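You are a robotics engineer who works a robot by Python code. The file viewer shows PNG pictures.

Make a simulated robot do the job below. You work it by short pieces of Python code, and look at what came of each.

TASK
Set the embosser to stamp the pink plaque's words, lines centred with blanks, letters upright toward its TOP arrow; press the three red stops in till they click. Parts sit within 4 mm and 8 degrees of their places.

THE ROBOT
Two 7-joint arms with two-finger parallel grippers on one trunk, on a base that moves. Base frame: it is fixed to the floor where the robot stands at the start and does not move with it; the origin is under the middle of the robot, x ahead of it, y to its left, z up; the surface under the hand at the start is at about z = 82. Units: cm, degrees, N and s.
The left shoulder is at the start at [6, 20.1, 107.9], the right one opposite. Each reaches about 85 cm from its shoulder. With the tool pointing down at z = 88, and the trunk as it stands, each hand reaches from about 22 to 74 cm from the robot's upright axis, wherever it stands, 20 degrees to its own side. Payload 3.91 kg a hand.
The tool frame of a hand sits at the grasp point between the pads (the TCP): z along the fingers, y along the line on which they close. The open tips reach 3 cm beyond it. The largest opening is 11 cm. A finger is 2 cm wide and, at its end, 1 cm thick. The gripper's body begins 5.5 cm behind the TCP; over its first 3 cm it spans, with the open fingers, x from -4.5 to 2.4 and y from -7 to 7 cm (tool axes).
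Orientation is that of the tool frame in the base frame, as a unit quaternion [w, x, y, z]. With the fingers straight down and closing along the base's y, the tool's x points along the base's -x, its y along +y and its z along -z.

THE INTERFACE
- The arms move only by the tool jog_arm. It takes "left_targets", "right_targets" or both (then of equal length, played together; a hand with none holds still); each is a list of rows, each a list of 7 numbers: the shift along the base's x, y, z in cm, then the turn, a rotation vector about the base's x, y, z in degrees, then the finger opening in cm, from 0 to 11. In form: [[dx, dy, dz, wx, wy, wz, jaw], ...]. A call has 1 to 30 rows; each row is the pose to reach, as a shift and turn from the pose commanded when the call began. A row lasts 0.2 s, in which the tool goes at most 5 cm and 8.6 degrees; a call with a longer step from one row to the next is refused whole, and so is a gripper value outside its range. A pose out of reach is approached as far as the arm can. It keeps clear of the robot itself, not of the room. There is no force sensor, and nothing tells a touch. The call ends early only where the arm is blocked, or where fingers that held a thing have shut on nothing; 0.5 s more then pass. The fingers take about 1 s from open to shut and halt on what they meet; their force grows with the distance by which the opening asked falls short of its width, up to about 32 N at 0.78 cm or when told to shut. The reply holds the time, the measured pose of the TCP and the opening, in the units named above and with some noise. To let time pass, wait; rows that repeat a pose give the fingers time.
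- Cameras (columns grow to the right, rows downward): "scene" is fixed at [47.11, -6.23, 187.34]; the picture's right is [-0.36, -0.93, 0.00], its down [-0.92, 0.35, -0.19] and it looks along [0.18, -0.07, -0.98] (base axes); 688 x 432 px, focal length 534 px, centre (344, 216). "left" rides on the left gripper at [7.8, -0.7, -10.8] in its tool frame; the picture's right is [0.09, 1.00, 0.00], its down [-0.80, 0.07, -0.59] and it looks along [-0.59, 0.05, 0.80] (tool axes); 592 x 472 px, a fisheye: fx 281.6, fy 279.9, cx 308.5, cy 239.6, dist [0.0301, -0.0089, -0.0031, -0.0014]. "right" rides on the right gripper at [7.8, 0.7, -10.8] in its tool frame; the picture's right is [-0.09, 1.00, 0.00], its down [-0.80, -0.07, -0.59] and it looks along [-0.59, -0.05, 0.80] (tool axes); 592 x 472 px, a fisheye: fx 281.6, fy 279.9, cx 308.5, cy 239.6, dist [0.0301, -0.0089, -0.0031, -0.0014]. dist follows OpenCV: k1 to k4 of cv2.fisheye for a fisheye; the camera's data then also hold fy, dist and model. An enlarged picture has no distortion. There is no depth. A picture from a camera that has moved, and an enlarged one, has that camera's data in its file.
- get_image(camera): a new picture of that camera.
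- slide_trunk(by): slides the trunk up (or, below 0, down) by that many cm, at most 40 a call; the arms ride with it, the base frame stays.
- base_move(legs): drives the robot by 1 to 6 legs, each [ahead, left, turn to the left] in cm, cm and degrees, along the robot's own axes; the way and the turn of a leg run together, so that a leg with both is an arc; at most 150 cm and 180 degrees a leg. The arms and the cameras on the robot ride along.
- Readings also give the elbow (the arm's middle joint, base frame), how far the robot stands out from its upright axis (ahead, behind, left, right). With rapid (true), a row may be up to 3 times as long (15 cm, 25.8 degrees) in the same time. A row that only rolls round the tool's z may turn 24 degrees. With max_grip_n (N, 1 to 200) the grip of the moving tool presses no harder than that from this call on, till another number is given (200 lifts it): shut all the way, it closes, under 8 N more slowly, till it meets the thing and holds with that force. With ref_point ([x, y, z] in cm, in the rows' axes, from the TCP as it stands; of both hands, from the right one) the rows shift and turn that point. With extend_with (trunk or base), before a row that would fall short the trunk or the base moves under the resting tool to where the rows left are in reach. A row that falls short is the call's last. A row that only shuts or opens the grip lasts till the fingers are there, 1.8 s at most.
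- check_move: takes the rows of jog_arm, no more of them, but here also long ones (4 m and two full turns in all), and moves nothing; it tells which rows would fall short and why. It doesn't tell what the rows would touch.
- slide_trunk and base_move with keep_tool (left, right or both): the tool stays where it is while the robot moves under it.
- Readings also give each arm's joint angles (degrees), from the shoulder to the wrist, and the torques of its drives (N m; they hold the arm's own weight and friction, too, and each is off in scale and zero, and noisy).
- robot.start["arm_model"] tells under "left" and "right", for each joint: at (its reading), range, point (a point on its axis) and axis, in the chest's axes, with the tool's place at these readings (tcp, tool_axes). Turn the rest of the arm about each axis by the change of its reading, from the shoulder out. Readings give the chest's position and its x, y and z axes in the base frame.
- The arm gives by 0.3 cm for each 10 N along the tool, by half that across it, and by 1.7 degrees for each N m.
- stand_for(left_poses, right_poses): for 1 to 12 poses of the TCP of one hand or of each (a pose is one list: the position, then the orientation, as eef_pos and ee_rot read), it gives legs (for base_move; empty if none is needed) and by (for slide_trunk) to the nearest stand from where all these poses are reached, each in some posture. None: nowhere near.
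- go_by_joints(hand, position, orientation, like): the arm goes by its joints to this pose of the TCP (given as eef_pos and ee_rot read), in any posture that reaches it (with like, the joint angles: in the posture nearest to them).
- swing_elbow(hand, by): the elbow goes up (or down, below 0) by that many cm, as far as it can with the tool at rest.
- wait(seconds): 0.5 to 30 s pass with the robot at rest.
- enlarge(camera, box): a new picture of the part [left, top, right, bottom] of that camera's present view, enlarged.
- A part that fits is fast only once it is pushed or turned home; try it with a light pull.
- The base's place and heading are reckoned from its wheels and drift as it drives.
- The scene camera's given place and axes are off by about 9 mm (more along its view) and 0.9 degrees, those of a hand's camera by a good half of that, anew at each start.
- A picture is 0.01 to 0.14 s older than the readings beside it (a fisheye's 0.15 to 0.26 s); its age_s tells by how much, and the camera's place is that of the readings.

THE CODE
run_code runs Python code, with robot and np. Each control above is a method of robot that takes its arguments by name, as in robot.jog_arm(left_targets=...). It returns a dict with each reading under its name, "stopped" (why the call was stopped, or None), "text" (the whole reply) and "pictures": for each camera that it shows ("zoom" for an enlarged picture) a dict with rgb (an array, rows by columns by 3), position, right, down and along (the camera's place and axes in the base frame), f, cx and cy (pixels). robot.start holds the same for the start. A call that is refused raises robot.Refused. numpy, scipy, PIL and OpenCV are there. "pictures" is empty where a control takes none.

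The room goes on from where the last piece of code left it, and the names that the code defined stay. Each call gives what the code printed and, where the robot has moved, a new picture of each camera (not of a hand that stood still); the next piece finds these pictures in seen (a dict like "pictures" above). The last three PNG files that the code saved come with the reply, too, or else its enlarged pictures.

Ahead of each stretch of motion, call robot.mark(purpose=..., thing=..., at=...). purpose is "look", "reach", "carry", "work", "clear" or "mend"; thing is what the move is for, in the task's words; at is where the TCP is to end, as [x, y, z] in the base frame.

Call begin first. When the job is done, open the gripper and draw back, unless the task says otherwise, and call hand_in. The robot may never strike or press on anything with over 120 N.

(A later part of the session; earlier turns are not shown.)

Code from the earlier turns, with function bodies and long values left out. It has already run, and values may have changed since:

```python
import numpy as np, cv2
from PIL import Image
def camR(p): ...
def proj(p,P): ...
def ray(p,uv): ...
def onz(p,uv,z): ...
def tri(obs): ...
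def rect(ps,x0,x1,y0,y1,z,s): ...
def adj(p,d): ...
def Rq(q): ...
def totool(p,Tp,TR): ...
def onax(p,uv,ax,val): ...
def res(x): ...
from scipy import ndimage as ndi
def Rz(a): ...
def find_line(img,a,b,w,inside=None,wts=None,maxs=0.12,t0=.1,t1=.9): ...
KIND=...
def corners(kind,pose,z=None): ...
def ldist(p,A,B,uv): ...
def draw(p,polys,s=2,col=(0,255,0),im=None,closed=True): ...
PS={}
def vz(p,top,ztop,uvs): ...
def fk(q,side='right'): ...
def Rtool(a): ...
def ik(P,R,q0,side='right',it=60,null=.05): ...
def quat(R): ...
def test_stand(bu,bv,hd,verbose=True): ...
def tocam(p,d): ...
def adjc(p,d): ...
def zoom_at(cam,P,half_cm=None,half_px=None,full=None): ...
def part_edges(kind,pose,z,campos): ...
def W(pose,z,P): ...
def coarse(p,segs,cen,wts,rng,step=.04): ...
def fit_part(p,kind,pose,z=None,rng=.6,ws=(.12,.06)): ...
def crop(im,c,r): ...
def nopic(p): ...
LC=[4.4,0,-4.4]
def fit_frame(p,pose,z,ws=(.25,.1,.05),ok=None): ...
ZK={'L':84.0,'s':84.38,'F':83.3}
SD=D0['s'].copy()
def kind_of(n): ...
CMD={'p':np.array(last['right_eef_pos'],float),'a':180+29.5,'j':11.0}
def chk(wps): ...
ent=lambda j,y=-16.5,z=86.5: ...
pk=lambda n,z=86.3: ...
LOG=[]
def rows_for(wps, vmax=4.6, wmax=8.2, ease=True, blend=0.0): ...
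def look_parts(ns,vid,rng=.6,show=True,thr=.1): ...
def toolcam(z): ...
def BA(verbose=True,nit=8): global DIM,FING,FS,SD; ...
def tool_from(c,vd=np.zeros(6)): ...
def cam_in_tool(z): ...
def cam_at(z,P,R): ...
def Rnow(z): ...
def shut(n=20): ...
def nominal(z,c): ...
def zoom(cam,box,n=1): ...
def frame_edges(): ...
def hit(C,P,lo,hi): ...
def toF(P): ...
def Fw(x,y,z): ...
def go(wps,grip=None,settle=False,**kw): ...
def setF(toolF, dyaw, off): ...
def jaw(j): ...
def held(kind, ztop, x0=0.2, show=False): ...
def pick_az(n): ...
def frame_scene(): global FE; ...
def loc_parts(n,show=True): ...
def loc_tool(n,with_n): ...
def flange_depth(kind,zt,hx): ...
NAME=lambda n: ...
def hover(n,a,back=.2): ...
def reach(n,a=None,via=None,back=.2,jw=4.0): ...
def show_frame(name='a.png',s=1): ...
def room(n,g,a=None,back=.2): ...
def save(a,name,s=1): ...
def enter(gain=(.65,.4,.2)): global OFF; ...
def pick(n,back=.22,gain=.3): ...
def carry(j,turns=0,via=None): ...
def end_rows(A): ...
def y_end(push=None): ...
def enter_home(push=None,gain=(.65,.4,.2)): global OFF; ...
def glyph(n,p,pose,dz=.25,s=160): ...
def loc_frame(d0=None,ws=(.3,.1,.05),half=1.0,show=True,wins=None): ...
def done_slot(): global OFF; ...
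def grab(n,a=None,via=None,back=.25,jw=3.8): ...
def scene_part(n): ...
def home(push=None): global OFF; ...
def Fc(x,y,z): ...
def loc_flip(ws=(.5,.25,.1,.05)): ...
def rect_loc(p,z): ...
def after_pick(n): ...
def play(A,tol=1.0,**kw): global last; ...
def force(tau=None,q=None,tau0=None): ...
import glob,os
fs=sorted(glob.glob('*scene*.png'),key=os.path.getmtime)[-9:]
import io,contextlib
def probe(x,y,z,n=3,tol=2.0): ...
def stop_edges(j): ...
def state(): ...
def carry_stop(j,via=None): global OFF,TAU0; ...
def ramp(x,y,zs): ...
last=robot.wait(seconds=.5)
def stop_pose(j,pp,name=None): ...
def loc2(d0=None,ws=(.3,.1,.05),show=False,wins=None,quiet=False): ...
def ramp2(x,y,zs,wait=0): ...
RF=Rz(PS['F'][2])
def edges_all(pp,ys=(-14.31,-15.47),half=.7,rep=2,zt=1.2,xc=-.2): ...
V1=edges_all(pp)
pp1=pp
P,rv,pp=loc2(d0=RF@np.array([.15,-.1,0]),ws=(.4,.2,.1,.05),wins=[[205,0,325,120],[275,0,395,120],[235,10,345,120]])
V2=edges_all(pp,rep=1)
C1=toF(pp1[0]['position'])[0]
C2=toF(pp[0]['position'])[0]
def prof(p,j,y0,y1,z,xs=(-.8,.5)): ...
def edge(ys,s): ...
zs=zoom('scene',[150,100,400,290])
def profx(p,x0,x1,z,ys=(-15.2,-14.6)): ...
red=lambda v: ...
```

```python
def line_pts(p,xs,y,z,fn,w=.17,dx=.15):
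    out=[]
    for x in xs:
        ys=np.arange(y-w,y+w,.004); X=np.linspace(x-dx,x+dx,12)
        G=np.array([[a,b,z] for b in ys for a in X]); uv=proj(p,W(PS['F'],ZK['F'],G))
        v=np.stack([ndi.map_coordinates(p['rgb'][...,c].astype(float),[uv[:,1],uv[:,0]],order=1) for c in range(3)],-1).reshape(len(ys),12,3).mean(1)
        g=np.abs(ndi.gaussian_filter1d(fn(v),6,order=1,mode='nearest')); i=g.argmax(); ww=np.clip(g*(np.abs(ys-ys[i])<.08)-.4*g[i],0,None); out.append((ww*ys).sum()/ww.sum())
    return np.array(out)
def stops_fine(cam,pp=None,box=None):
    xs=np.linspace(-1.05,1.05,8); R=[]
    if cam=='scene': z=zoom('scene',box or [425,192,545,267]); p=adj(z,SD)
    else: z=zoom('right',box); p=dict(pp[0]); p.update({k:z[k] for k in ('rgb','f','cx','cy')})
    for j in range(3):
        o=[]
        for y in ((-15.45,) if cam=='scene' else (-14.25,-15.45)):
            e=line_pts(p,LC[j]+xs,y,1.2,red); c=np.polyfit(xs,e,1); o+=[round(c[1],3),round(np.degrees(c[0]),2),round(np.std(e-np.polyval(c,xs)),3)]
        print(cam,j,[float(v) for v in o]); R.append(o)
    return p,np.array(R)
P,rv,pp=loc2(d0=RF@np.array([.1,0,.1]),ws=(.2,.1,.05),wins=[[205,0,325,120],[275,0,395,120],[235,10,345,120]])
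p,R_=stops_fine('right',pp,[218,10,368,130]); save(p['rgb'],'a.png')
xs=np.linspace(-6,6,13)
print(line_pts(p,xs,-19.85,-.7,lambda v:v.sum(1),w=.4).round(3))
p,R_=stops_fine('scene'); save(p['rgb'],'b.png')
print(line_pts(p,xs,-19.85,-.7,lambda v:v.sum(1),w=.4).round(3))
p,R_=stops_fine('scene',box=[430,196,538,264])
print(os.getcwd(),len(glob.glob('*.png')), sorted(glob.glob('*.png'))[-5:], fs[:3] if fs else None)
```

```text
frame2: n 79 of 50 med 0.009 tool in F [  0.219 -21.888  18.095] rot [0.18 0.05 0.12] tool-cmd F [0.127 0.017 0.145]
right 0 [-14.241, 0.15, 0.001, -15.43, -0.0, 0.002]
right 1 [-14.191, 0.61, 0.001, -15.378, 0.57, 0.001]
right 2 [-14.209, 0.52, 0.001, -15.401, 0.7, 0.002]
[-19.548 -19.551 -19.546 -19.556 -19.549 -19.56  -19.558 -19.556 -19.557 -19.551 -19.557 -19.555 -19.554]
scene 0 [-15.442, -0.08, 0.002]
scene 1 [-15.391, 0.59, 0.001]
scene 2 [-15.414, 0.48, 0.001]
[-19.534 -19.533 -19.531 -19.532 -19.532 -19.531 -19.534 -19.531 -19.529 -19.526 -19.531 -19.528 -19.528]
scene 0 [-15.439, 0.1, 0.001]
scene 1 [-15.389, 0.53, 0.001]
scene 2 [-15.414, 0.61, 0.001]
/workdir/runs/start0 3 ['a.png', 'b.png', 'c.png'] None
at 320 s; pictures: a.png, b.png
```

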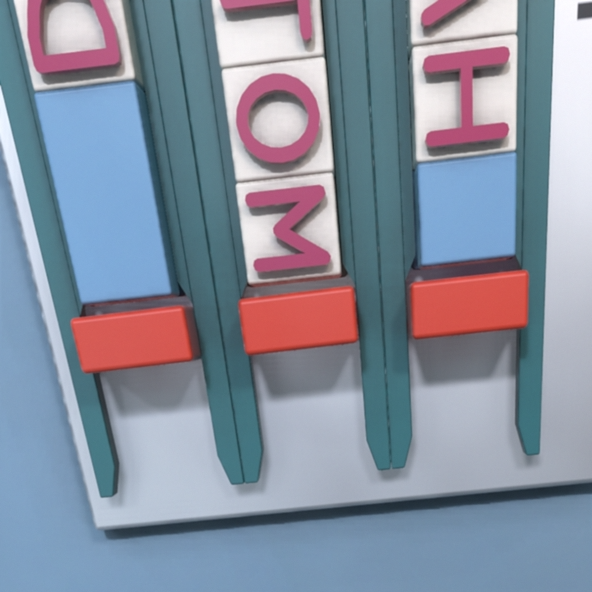

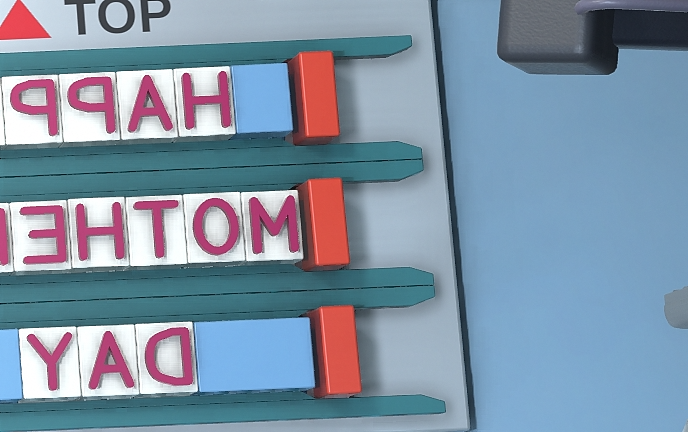

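```python
for i,l in enumerate(LOG[-62:-30]):
    print(toF(l[0]['p'])[0].round(2), l[0]['j'], (l[1]@Rz(PS['F'][2])).round(2), 'read z', round(toF(l[0]['p'])[0][2]+l[1][2],2), l[2].round(2))
pics={}
for k_,v_ in list(globals().items()):
    if isinstance(v_,dict) and 'rgb' in v_: pics[k_]=v_
    elif isinstance(v_,(list,tuple)) and len(v_) and isinstance(v_[0],dict) and 'rgb' in v_[0]:
        for i,u in enumerate(v_): pics[k_+str(i)]=u
for k_,v_ in pics.items(): print(k_,v_['rgb'].shape,toF(np.array(v_['position']))[0].round(1),round(v_['f']))
T_=[cv2.putText(cv2.resize(v_['rgb'].astype(np.uint8),(200,160)).copy(),k_,(3,20),0,.7,(255,0,0),2) for k_,v_ in pics.items()]
while len(T_)%7: T_.append(np.zeros_like(T_[0]))
Image.fromarray(np.vstack([np.hstack(T_[i:i+7]) for i in range(0,len(T_),7)])).save('a.png')
```

```text
[-11.08  40.96   3.05] 1.72 [-0.2  -0.13  0.11] read z 3.16 [ 0.    0.   -0.29]
[ -4.56 -20.29   3.75] 1.72 [-0.32 -0.19  0.12] read z 3.88 [ 0.    0.   -0.24]
[ -4.47 -14.49   3.31] 1.72 [-0.22 -0.19  0.51] read z 3.83 [-0.09 -0.07 -0.07]
[-4.42 -7.54  3.4 ] 3.05 [-0.22 -0.1   0.1 ] read z 3.5 [ 0.    0.   -0.07]
[16.8  13.57  3.09] 1.72 [-0.11 -0.08  0.28] read z 3.37 [-0.04  0.25 -0.17]
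[ -4.52 -19.84   3.78] 1.72 [-0.17 -0.28  0.14] read z 3.93 [-0.27  0.37 -0.37]
[ -4.47 -14.35   3.37] 1.72 [-0.19 -0.11  0.36] read z 3.74 [-0.04  0.25 -0.37]
[-4.47 -9.41  3.47] 3.05 [-0.25 -0.03  0.21] read z 3.68 [ 0.12  0.23 -0.21]
[ 5.89 22.51  3.1 ] 1.72 [-0.03  0.05  0.26] read z 3.36 [-0.25  0.07  0.09]
[ -4.5  -20.78   3.84] 1.72 [-0.1  -0.03  0.09] read z 3.93 [0.05 0.32 0.  ]
[ -4.49 -15.41   3.48] 1.72 [-0.07 -0.18  0.34] read z 3.83 [-0.36  0.31  0.  ]
[ -4.56 -12.36   3.5 ] 3.05 [-0.16 -0.    0.01] read z 3.52 [0.28 0.2  0.09]
[16.38 26.59  3.18] 2.2 [-0.26  0.03 -0.02] read z 3.17 [ 0.16  0.03 -0.14]
[ -0.22 -19.31   3.81] 2.2 [-0.22 -0.18  0.06] read z 3.87 [0.05 0.32 0.08]
[ -0.15 -14.88   3.82] 2.2 [-0.16 -0.26  0.11] read z 3.94 [-0.04  0.25  0.08]
[ -0.18 -14.85   3.42] 2.2 [-0.11 -0.18  0.38] read z 3.8 [-0.13  0.19 -0.02]
[ -0.18 -14.85   3.07] 2.2 [-0.16 -0.43  0.49] read z 3.56 [-0.13  0.19 -0.02]
[ -0.18 -14.8    2.57] 2.2 [-0.17 -0.48  0.99] read z 3.56 [-0.13  0.19 -0.02]
[ -0.18 -14.88   3.77] 2.2 [-0.06 -0.07  0.06] read z 3.83 [0.19 0.13 0.08]
[ -0.17 -14.91   3.34] 2.2 [-0.07 -0.06  0.25] read z 3.59 [ 0.32 -0.05  0.14]
[ -0.13 -14.74   3.59] 2.2 [-0.11 -0.22 -0.  ] read z 3.59 [ 0.16 -0.03  0.08]
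[ -0.03 -14.74   3.69] 2.2 [-0.27 -0.14  0.06] read z 3.75 [ 0.05  0.32 -0.02]
[ -0.04 -14.81   4.05] 2.2 [-0.25 -0.19  0.13] read z 4.18 [ 0.05  0.32 -0.02]
[ -0.04 -14.81   3.83] 2.2 [-0.24 -0.15  0.18] read z 4.01 [ 0.05  0.32 -0.02]
[ -0.04 -14.81   3.73] 2.2 [-0.18 -0.07  0.11] read z 3.84 [ 0.05  0.32 -0.02]
[ -0.04 -14.81   3.65] 2.2 [-0.19 -0.13  0.21] read z 3.86 [ 0.05  0.32 -0.02]
[ -0.04 -14.81   3.57] 2.2 [-0.19 -0.13  0.26] read z 3.83 [ 0.05  0.32 -0.02]
[ -0.04 -14.81   3.49] 2.2 [-0.19 -0.14  0.33] read z 3.82 [ 0.21  0.29 -0.02]
[ -0.04 -14.81   3.41] 2.2 [-0.29 -0.13  0.15] read z 3.56 [0.21 0.29 0.08]
[ -0.04 -14.81   3.31] 2.2 [-0.29 -0.13  0.25] read z 3.56 [0.21 0.29 0.08]
[ -0.1  -14.78   3.53] 2.2 [-0.24 -0.16  0.03] read z 3.56 [0.09 0.07 0.08]
[ -0.1  -14.78   3.58] 2.2 [-0.24 -0.16 -0.02] read z 3.56 [0.09 0.07 0.08]
z1 (592, 592, 3) [ 5.2 -7.1 14.2] 946
z2 (592, 592, 3) [ 5.2 -7.1 14.4] 844
ZR0 (592, 592, 3) [-24.6 -12.   42.2] 1008
ZL0 (592, 592, 3) [-33.4  15.2  41.2] 815
ZL1 (592, 592, 3) [-33.4  15.2  41.2] 1376
ZL2 (592, 592, 3) [-33.4  15.2  41.2] 1869
ZR1 (592, 592, 3) [-24.6 -12.   42.2] 1206
S0 (432, 688, 3) [-13.4  10.8 104.1] 2098
tiles0 (432, 688, 3) [-13.4  10.8 104.1] 3195
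tiles1 (432, 688, 3) [-13.4  10.8 104.1] 3195
tiles2 (432, 688, 3) [-13.4  10.8 104.1] 3195
tiles3 (432, 688, 3) [-13.4  10.8 104.1] 3195
tiles4 (432, 688, 3) [-13.4  10.8 104.1] 3195
tiles5 (432, 688, 3) [-13.4  10.8 104.1] 3195
tiles6 (432, 688, 3) [-13.4  10.8 104.1] 3195
tiles7 (432, 688, 3) [-13.4  10.8 104.1] 3195
tiles8 (432, 688, 3) [-13.4  10.8 104.1] 3195
tiles9 (432, 688, 3) [-13.4  10.8 104.1] 3195
tiles10 (432, 688, 3) [-13.4  10.8 104.1] 3195
tiles11 (432, 688, 3) [-13.4  10.8 104.1] 3195
tiles12 (432, 688, 3) [-13.4  10.8 104.1] 3195
tiles13 (432, 688, 3) [-13.4  10.8 104.1] 3195
ZL3 (592, 592, 3) [-33.4  15.2  41.2] 320
ZR2 (592, 592, 3) [-24.6 -12.   42.2] 295
ZS3 (432, 688, 3) [-13.4  10.8 104.1] 947
S2 (432, 688, 3) [-13.4  10.8 104.1] 1709
S3 (432, 688, 3) [-13.4  10.8 104.1] 1709
SC (432, 688, 3) [-13.4  10.8 104.1] 534
p (432, 688, 3) [-13.4  11.7 105.2] 3393
FZ0 (592, 592, 3) [-24.6 -12.   42.2] 1045
FZ1 (592, 592, 3) [-24.6 -12.   42.2] 1058
SF (432, 688, 3) [-13.4  10.8 104.1] 2508
f0 (592, 592, 3) [-53.7   5.  -93.3] 1045
f1 (592, 592, 3) [-53.    4.8 -94. ] 1058
sf (432, 688, 3) [-13.7  11.  105.2] 2508
FL0 (592, 592, 3) [-33.4  15.2  41.2] 1290
FL1 (592, 592, 3) [-33.4  15.2  41.2] 1319
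im (472, 592, 3) [  0.7 -14.3  28.9] 282
l2 (592, 592, 3) [-33.1  15.5  40.9] 1869
r1 (592, 592, 3) [-24.1 -11.4  41.5] 1206
l0 (592, 592, 3) [-33.1  15.5  40.9] 1290
l3 (592, 592, 3) [-33.1  15.5  40.9] 320
r2 (592, 592, 3) [-24.1 -11.4  41.5] 295
FZ2 (592, 592, 3) [-10.7  37.2  19.3] 1121
ZH (592, 592, 3) [-10.7  36.7  13.7] 1677
pp0 (592, 592, 3) [  1.4 -14.8  28.3] 795
pp1 (592, 592, 3) [  1.4 -14.8  28.3] 822
pp2 (592, 592, 3) [  1.4 -14.8  28.3] 946
ZH2 (592, 592, 3) [  6.1 -10.9  15.8] 1677
zs3 (432, 688, 3) [-13.7  11.  105.2] 3195
s3_ (432, 688, 3) [-13.7  11.  105.2] 1709
p_ (432, 688, 3) [-13.7  11.  105.2] 1709
rs (472, 592, 3) [-24.1 -11.4  41.5] 282
zs (432, 688, 3) [-13.4  10.8 104.1] 1214
z0 (592, 592, 3) [ 5.2 -7.  14.5] 946
pp10 (592, 592, 3) [ 5.8 -7.7 16.6] 728
pp11 (592, 592, 3) [ 5.8 -7.7 16.6] 711
pp12 (592, 592, 3) [ 5.8 -7.7 16.6] 950
pp13 (592, 592, 3) [ 5.8 -7.7 16.6] 518
zr (592, 592, 3) [ 5.1 -7.1 17.2] 2164
full (472, 592, 3) [  0.8 -14.1  28.8] 282
at 320 s; pictures: a.png
```

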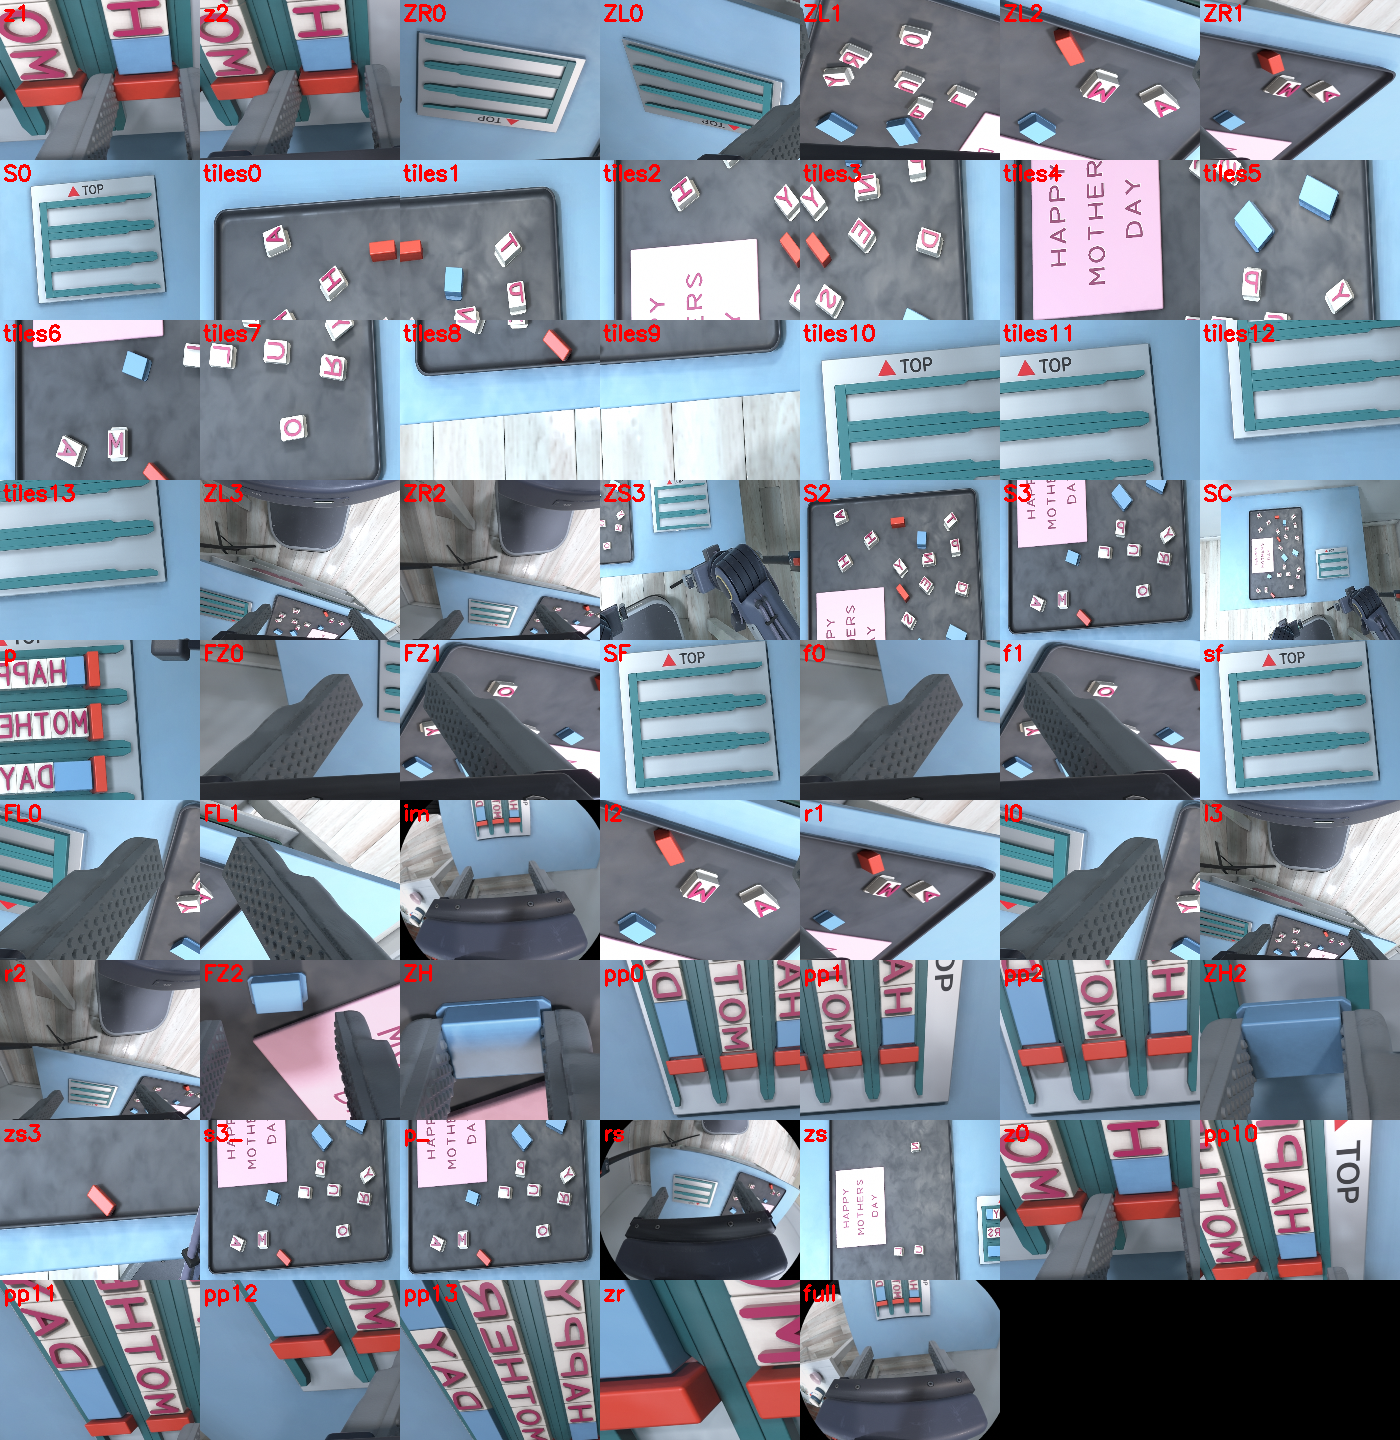

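```python
OFF=np.array([.12,.03,.0]); RF=Rz(PS['F'][2]); aF=PS['F'][2]+90-.1
robot.mark(purpose='mend',thing='middle red stop',at=[float(v) for v in Fc(0,-14.85,4.0)])
go([(Fc(0,-14.85,6.3),aF,3.3),(Fc(0,-14.85,4.8),aF,3.3)],vmax=3.2,blend=1.5,settle=True)
WM=[[205,40,385,220],[150,100,280,270],[320,90,450,260],[150,20,300,170],[290,10,440,160]]
P,rv,pp=loc2(ws=(.35,.2,.1,.05),wins=WM,show=True)
zc=zoom('right',[225,140,365,250]); save(zc['rgb'],'a.png')
```

```text
t 322.2 cmd [ 51.4  -34.8   87.99] 71.1 err [-0.1  -0.12  0.04] [0.1 0.1 0.1] gap 3.34 q [ -38  -38 -116   96  -45   50   73]
frame2: n 57 of 36 med 0.008 tool in F [ -0.136 -14.737   4.861] rot [-0.2   0.13 -0.1 ] tool-cmd F [-0.016  0.143  0.061]
at 322 s; pictures: scene, right, b.png, c.png, a.png
```

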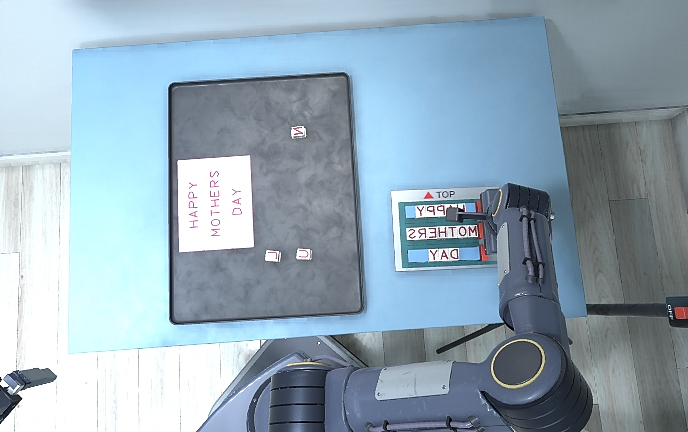

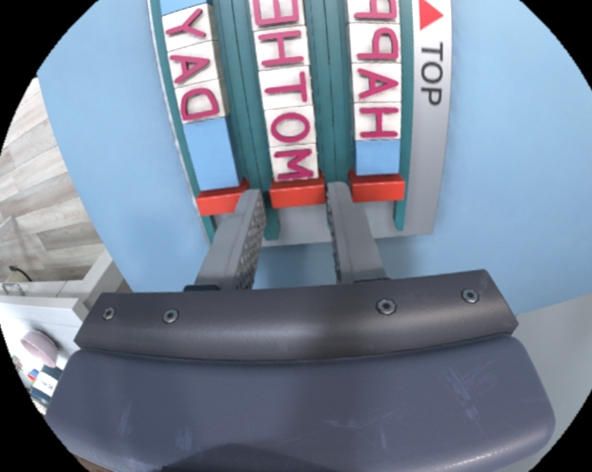

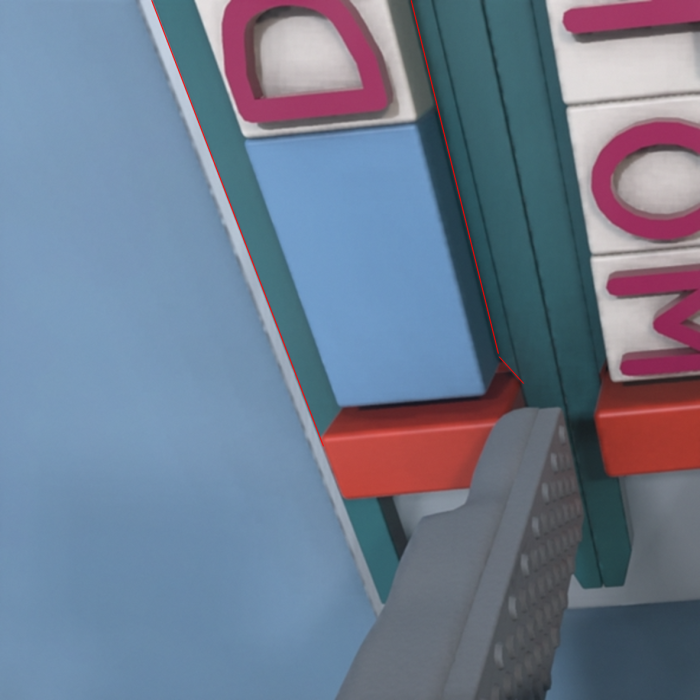

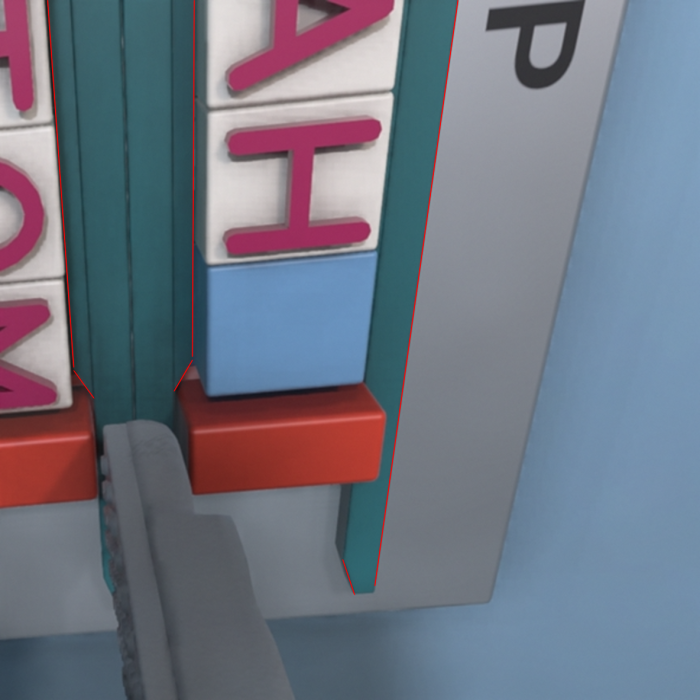

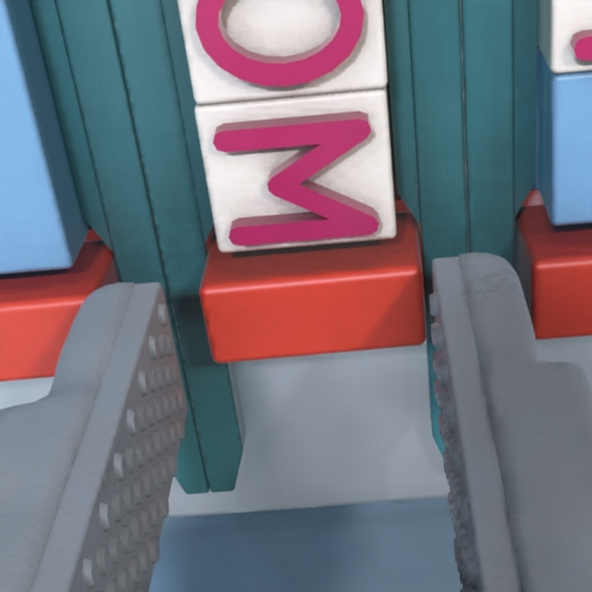

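```python
p=dict(pp[0]); p.update({k:zc[k] for k in ('rgb','f','cx','cy')})
print(toF(onz(p,np.array([[160,283],[133,283],[88,298],[433,260],[460,256],[515,275]],float),ZK['F']+1.68)))
OFF=np.array([-.016,.143,.06])
def step(x,y,zs,jaw=None):
    with contextlib.redirect_stdout(io.StringIO()):
        play([np.r_[Fc(x,y,z),CMD['a'],CMD['j'] if jaw is None else jaw] for z in zs],tol=2)
        P,rv,pp=loc2(d0=Rz(PS['F'][2])@OFF+[0,0,max(0,LOG[-1][1][2]-.1)],ws=(.25,.1,.05),wins=WM)
    print(last['time'],'aim',(x,y,zs[-1]),'tool',toF(P)[0],'rot',rv.round(2),'F',force(),'read z',round(last['right_eef_pos'][2]-ZK['F'],2),'gap',last['right_finger_gap']); return toF(P)[0],pp
TAU0=np.array(last['right_joint torques']); TA=[TAU0]
T,pp=step(-.01,-14.85,[4.7,4.58,4.52,4.52])
TA.append(np.array(last['right_joint torques'])); TAU0=np.mean(TA,0)
zc=zoom('right',[225,140,365,250]); save(zc['rgb'],'a.png')
```

```text
[[ -1.936 -13.889   1.68 ]
 [ -2.286 -13.856   1.68 ]
 [ -2.919 -14.013   1.68 ]
 [  1.624 -13.898   1.68 ]
 [  1.972 -13.875   1.68 ]
 [  2.676 -14.209   1.68 ]]
323.1 aim (-0.01, -14.85, 4.52) tool [  0.099 -14.894   4.539] rot [-0.12  0.11 -0.11] F [-0.2  0.1  0.8] read z 4.44 gap 3.34
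at 323 s; pictures: scene, a.png
```

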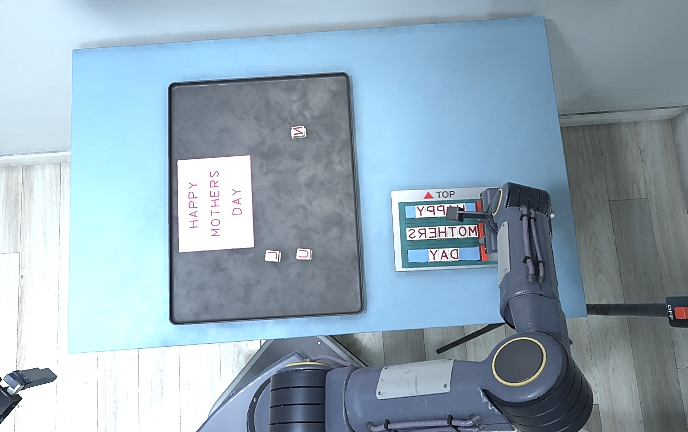

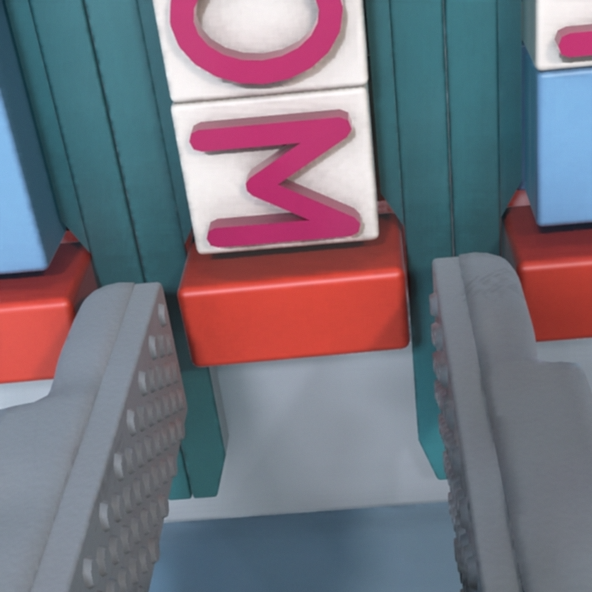

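```python
OFF=np.array([.06,.11,.075])
T,pp=step(0.0,-14.88,[4.47,4.42,4.42])
zc=zoom('right',[225,140,365,250]); save(zc['rgb'],'a.png')
if abs(T[0]-.02)<.06:
    T,pp=step(0.0,-14.88,[4.3,4.17,4.06,4.01,4.01])
    zc=zoom('right',[225,140,365,250]); save(zc['rgb'],'b.png')
```

```text
323.8 aim (0.0, -14.88, 4.42) tool [ -0.055 -14.917   4.466] rot [-0.15  0.14 -0.12] F [ 0.2 -0.3 -1.5] read z 4.55 gap 3.34
at 324 s; pictures: scene, a.png
```

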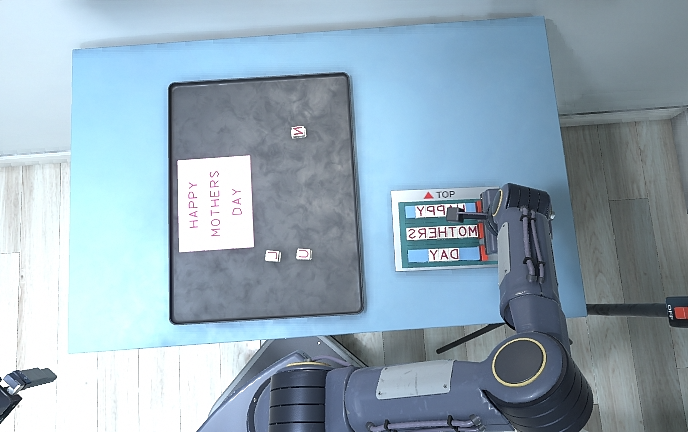

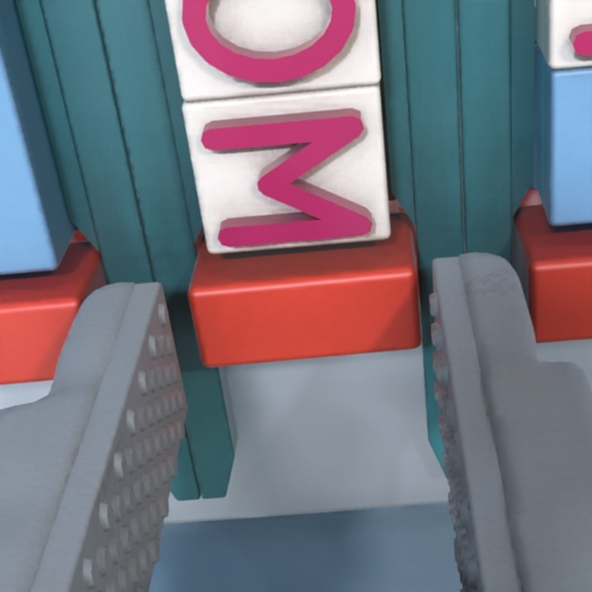

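```python
OFF=np.array([.03,.09,.1])
T,pp=step(0.0,-14.88,[4.32,4.2,4.09,4.02,4.02])
zc=zoom('right',[225,140,365,250]); save(zc['rgb'],'b.png')
def three(pp):
    z=zoom('right',[190,130,410,260]); out=[]
    full=nominal(robot.get_image(camera='right')['pictures']['right'],CMD)
    for j,xs in ((0,np.linspace(-.6,1.1,7)),(1,np.linspace(-1.05,1.05,8)),(2,np.linspace(-1.1,.3,7))):
        C0=np.array([[1.49,.585,0],[-1.49,.585,0],[-1.49,-.585,0],[1.49,-.585,0]]); x=np.array([LC[j],-14.89,1.2])
        z=zoom_at('right',W(PS['F'],ZK['F'],C0+x),full=full); p=dict(pp[0]); p.update({k:z[k] for k in ('rgb','f','cx','cy')})
        e=line_pts(p,LC[j]+xs,-15.5,1.2,red,w=.35); c=np.polyfit(xs,e,1); out.append([round(float(v),3) for v in (c[1],np.degrees(c[0]),np.std(e-np.polyval(c,xs)))])
    print('back edges (y, yaw, rms)',out)
three(pp)
```

```text
324.9 aim (0.0, -14.88, 4.02) tool [ -0.057 -14.861   4.083] rot [-0.1   0.14 -0.11] F [ 0.  -0.3 -1.3] read z 4.19 gap 3.34
back edges (y, yaw, rms) [[-15.459, -0.202, 0.001], [-15.395, 0.452, 0.0], [-15.409, 0.556, 0.001]]
at 325 s; pictures: scene, right, b.png
```

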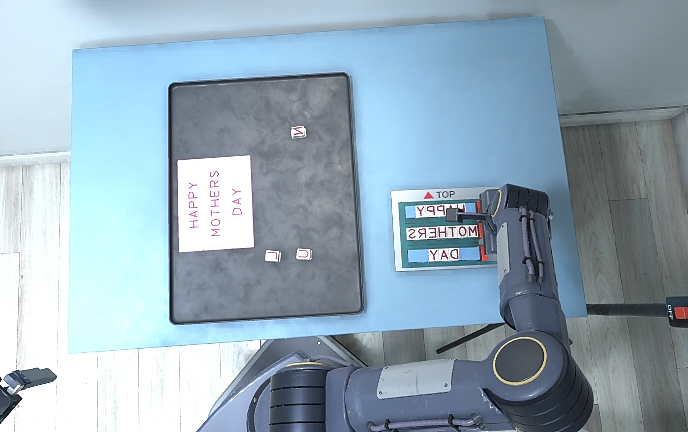

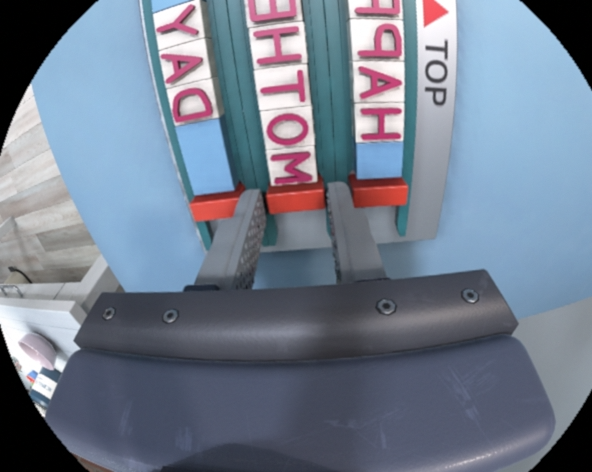

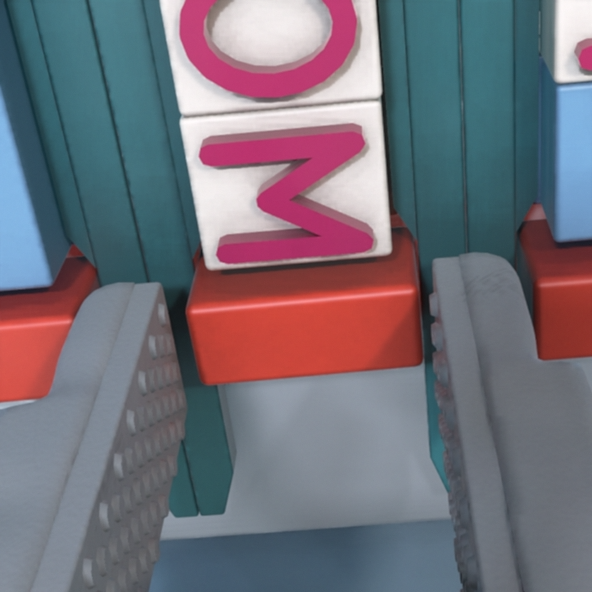

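```python
p=Fc(0,-14.88,3.95)
play([np.r_[p,CMD['a'],CMD['j']]]*2+[np.r_[p,CMD['a'],2.6]]*2,tol=2)
P,rv,pp=loc2(ws=(.25,.1,.05),wins=WM); three(pp); print(force(),last['right_joint torques']); Z0=toF(P)[0,2]
T,pp=step(0.0,-14.88,[3.99,4.02,4.02]); three(pp); print(last['right_joint torques'])
zc=zoom('right',[225,140,365,250]); save(zc['rgb'],'b.png')
```

```text
t 326.2 cmd [ 51.46 -34.92  87.04] 71.1 err [-0.09 -0.04  0.1 ] [0.3 0.  0.1] gap 2.95 q [ -39  -39 -118   96  -46   50   74]
frame2: n 56 of 36 med 0.009 tool in F [ -0.    -14.844   3.915] rot [-0.08  0.19 -0.1 ] tool-cmd F [0.03  0.126 0.065]
back edges (y, yaw, rms) [[-15.464, -0.21, 0.001], [-15.405, 0.46, 0.0], [-15.416, 0.559, 0.001]]
[ 0.3  0.5 -1.7] [2.37, 12.77, 3.79, -3.96, -0.11, 0.02, -0.01]
326.9 aim (0.0, -14.88, 4.02) tool [ -0.006 -14.885   4.009] rot [-0.12  0.18 -0.11] F [0.  0.  0.4] read z 4.17 gap 2.95
back edges (y, yaw, rms) [[-15.463, -0.218, 0.001], [-15.5, 0.443, 0.0], [-15.411, 0.528, 0.001]]
[1.68, 12.35, 3.6, -3.27, -0.04, -0.02, 0.02]
at 327 s; pictures: scene, right, b.png
```

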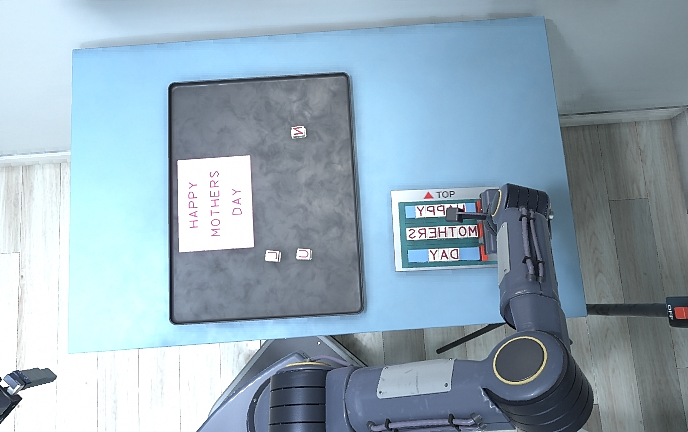

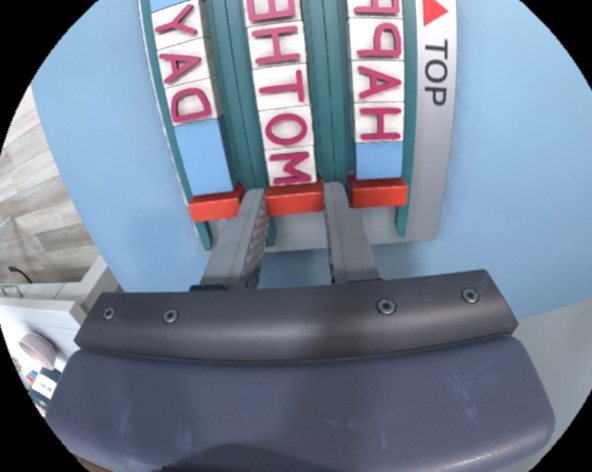

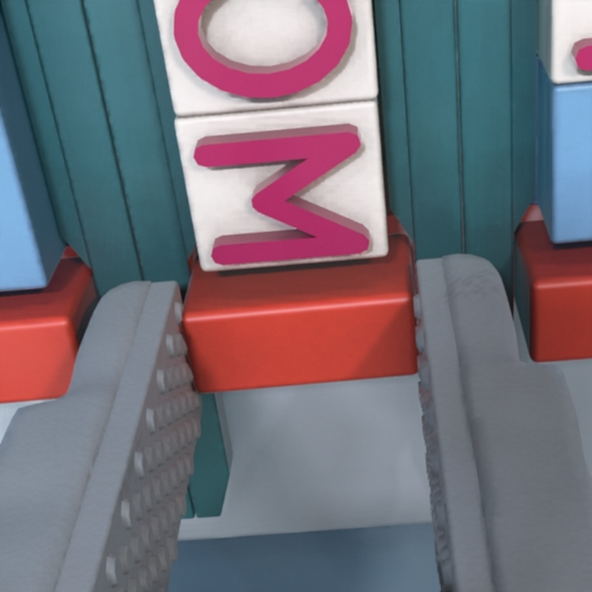

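```python
T,pp=step(0.0,-14.86,[4.15,4.3,4.43,4.5,4.5]); three(pp)
zc=zoom('right',[225,140,365,250]); save(zc['rgb'],'b.png')
```

```text
328.0 aim (0.0, -14.86, 4.5) tool [ -0.016 -14.846   4.463] rot [-0.16  0.16 -0.09] F [ 0.1 -0.5 -1.3] read z 4.71 gap 2.95
back edges (y, yaw, rms) [[-15.47, -0.192, 0.001], [-15.736, 0.436, 0.001], [-15.421, 0.486, 0.001]]
at 328 s; pictures: scene, right, b.png
```

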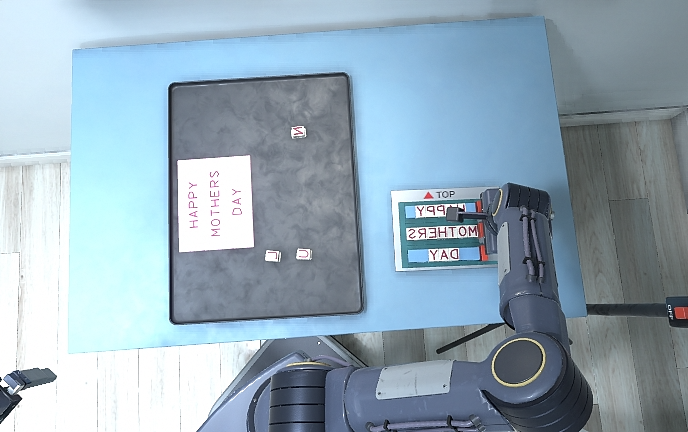

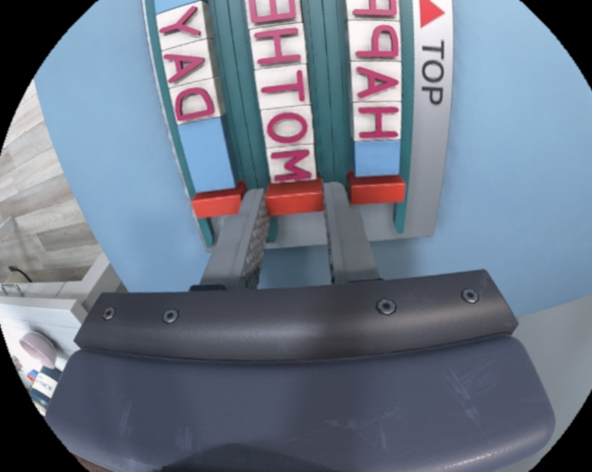

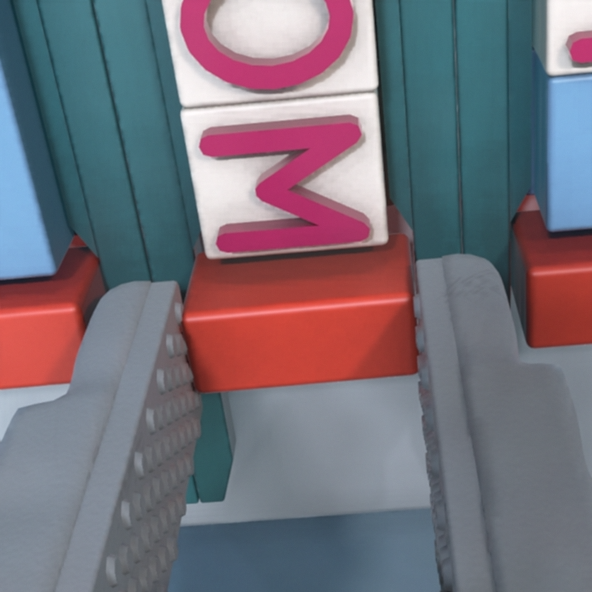

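```python
p=Fc(0,-14.88,4.54)
play([np.r_[p,CMD['a'],2.6],np.r_[p,CMD['a'],3.4],np.r_[p,CMD['a'],3.4]],tol=2)
P,rv,pp=loc2(ws=(.25,.1,.05),wins=WM); three(pp)
zc=zoom('right',[225,140,365,250]); save(zc['rgb'],'b.png')
```

```text
t 329.1 cmd [ 51.46 -34.92  87.63] 71.1 err [-0.17 -0.11  0.27] [-0.  -0.2  0.1] gap 3.45 q [ -38  -38 -116   96  -46   50   73]
frame2: n 57 of 36 med 0.006 tool in F [ -0.078 -14.886   4.594] rot [-0.14 -0.22 -0.1 ] tool-cmd F [-0.048  0.084  0.154]
back edges (y, yaw, rms) [[-15.461, -0.189, 0.001], [-15.524, 1.594, 0.0], [-15.413, 0.463, 0.001]]
at 329 s; pictures: scene, right, b.png
```

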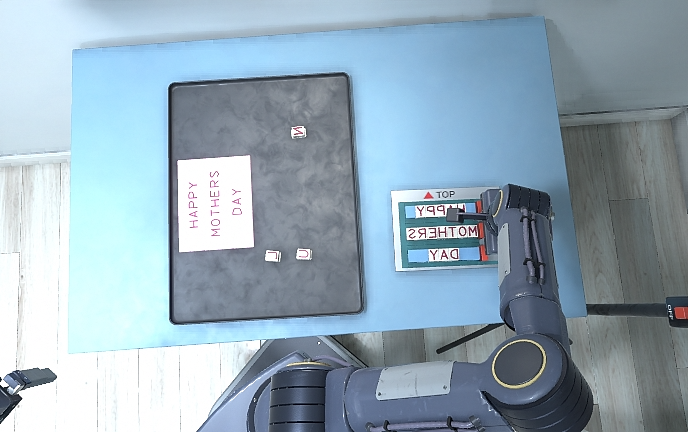

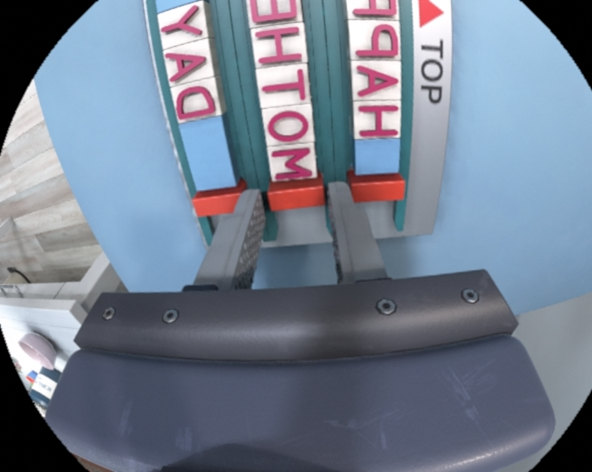

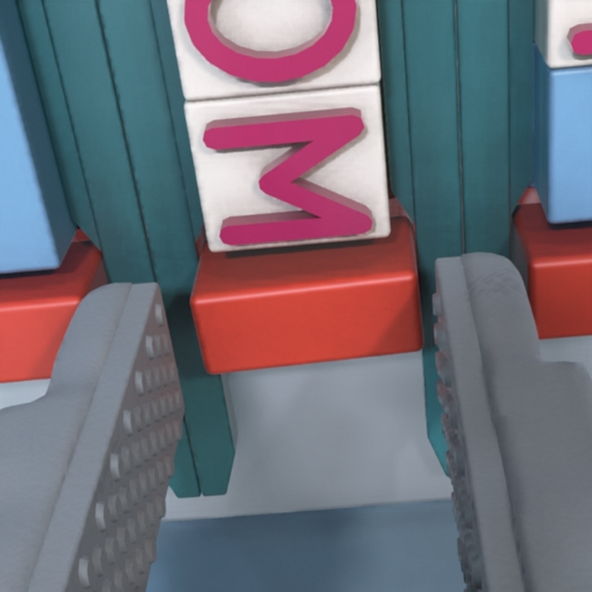

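```python
p,R_=stops_fine('scene',box=[430,196,538,264]); save(p['rgb'],'a.png')
robot.mark(purpose='work',thing='middle red stop',at=[float(v) for v in Fc(0,-15.05,4.39)])
pu=Fc(0,-15.05,4.95)
play([np.r_[Fc(0,-14.95,4.85),CMD['a'],3.4],np.r_[pu,CMD['a'],3.4],np.r_[pu,CMD['a'],1.4]],tol=2)
T,pp=step(0.0,-15.05,[4.8,4.66,4.58,4.58])
zc=zoom('right',[225,140,365,250]); save(zc['rgb'],'b.png')
```

```text
scene 0 [-15.53, -0.17, 0.003]
scene 1 [-15.526, 0.06, 0.023]
scene 2 [-15.493, -2.94, 0.05]
t 330.5 cmd [ 51.41 -35.08  88.04] 71.1 err [-0.18 -0.21  0.25] [-0.  -0.2  0.1] gap 1.44 q [ -37  -38 -116   96  -45   51   73]
331.4 aim (0.0, -15.05, 4.58) tool [ -0.035 -15.055   4.673] rot [-0.07 -0.16 -0.08] F [-0. -0.  1.] read z 4.67 gap 1.44
at 331 s; pictures: scene, right, a.png, b.png
```

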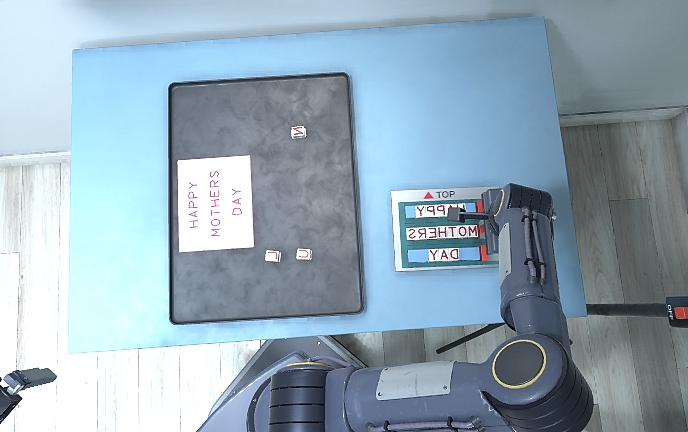

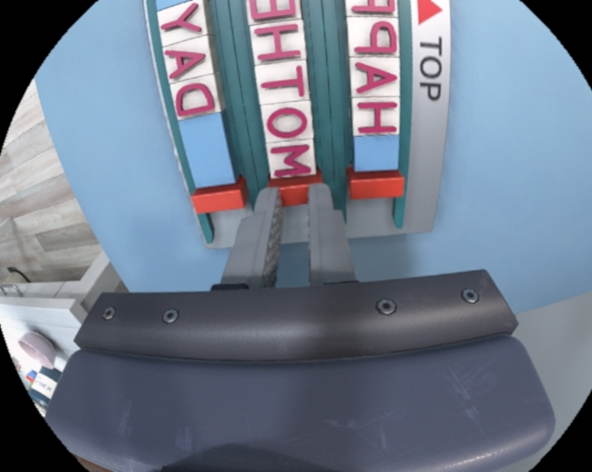

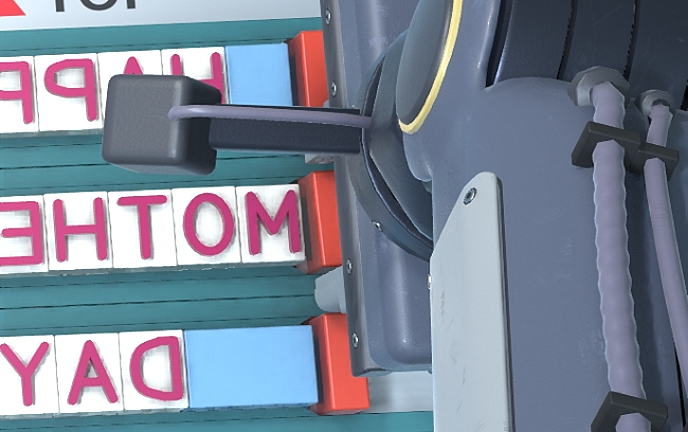

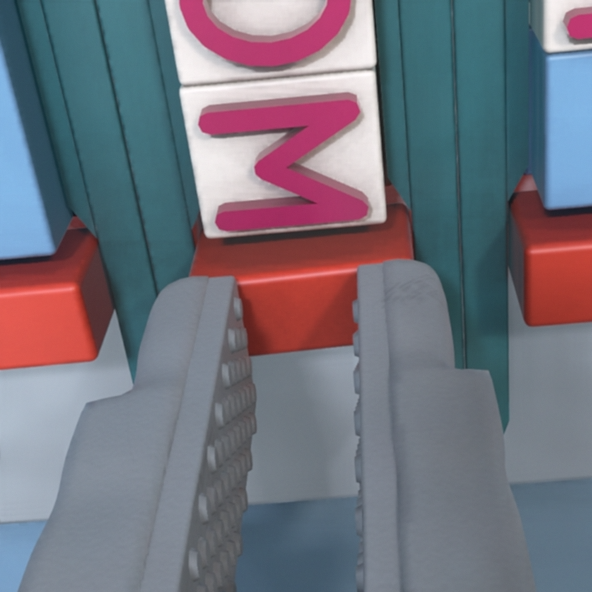

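```python
def mid_edge(pp,j=1):
    z=zoom('right',[255,160,335,240]); p=dict(pp[0]); p.update({k:z[k] for k in ('rgb','f','cx','cy')}); xs=np.linspace(-.35,.35,5)
    e=line_pts(p,LC[j]+xs,-15.5,1.2,red,w=.3); c=np.polyfit(xs,e,1); print('  back edge',round(c[1],3),'yaw',round(np.degrees(c[0]),2))
mid_edge(pp)
T,pp=step(0.0,-15.05,[4.46,4.37,4.37]); mid_edge(pp)
T,pp=step(0.0,-15.05,[4.25,4.13,4.02,4.02,4.02]); mid_edge(pp)
zc=zoom('right',[225,140,365,250]); save(zc['rgb'],'b.png')
```

```text
back edge -15.52 yaw 1.59
332.1 aim (0.0, -15.05, 4.37) tool [ -0.048 -15.015   4.582] rot [-0.1  -0.15 -0.09] F [-0.3  0.   4.9] read z 4.69 gap 1.44
  back edge -15.425 yaw 1.61
333.2 aim (0.0, -15.05, 4.02) tool [ -0.041 -15.019   4.576] rot [-0.12 -0.12 -0.09] F [-1.3  0.3 11.5] read z 4.68 gap 1.44
  back edge -15.424 yaw 1.68
at 333 s; pictures: scene, b.png
```

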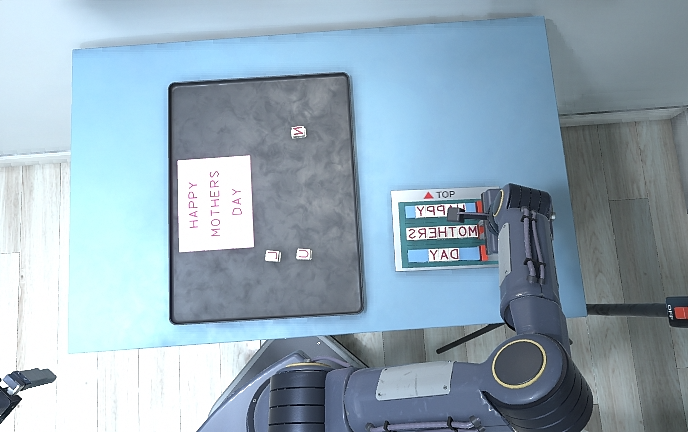

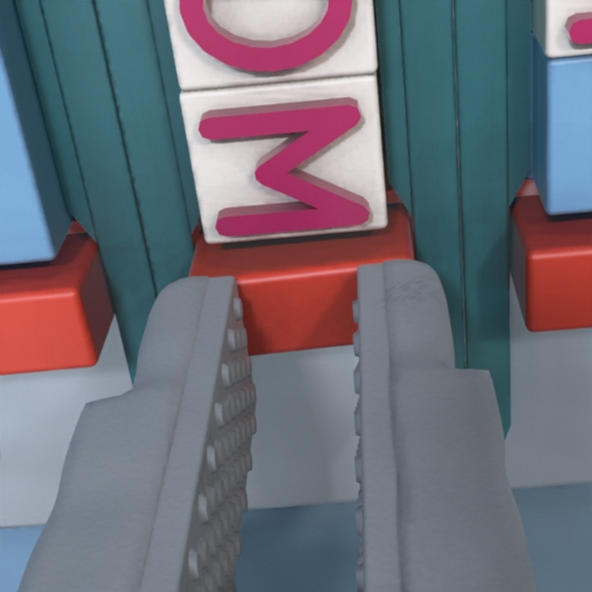

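```python
robot.mark(purpose='clear',thing='middle red stop',at=[float(v) for v in Fc(0,-15.05,7.2)])
play([np.r_[Fc(0,-15.05,z),CMD['a'],1.4] for z in (4.25,4.5,4.9,5.6)]+[np.r_[Fc(0,-15.05,z),CMD['a'],3.3] for z in (6.2,6.45,6.5)],tol=2)
P,rv,pp=loc2(ws=(.25,.1,.05),wins=WM); three(pp)
zc=zoom('right',[215,115,375,235]); save(zc['rgb'],'b.png')
```

```text
t 334.8 cmd [ 51.41 -35.08  89.59] 71.1 err [-0.27 -0.14  0.13] [-0.1  0.1  0.1] gap 3.32 q [ -36  -37 -114   96  -43   52   72]
frame2: n 63 of 36 med 0.006 tool in F [ -0.08  -15.118   6.381] rot [-0.11 -0.06 -0.1 ] tool-cmd F [-0.05   0.022 -0.019]
back edges (y, yaw, rms) [[-15.456, -0.152, 0.001], [-15.424, 1.642, 0.0], [-15.412, 0.568, 0.0]]
at 335 s; pictures: scene, right, b.png
```

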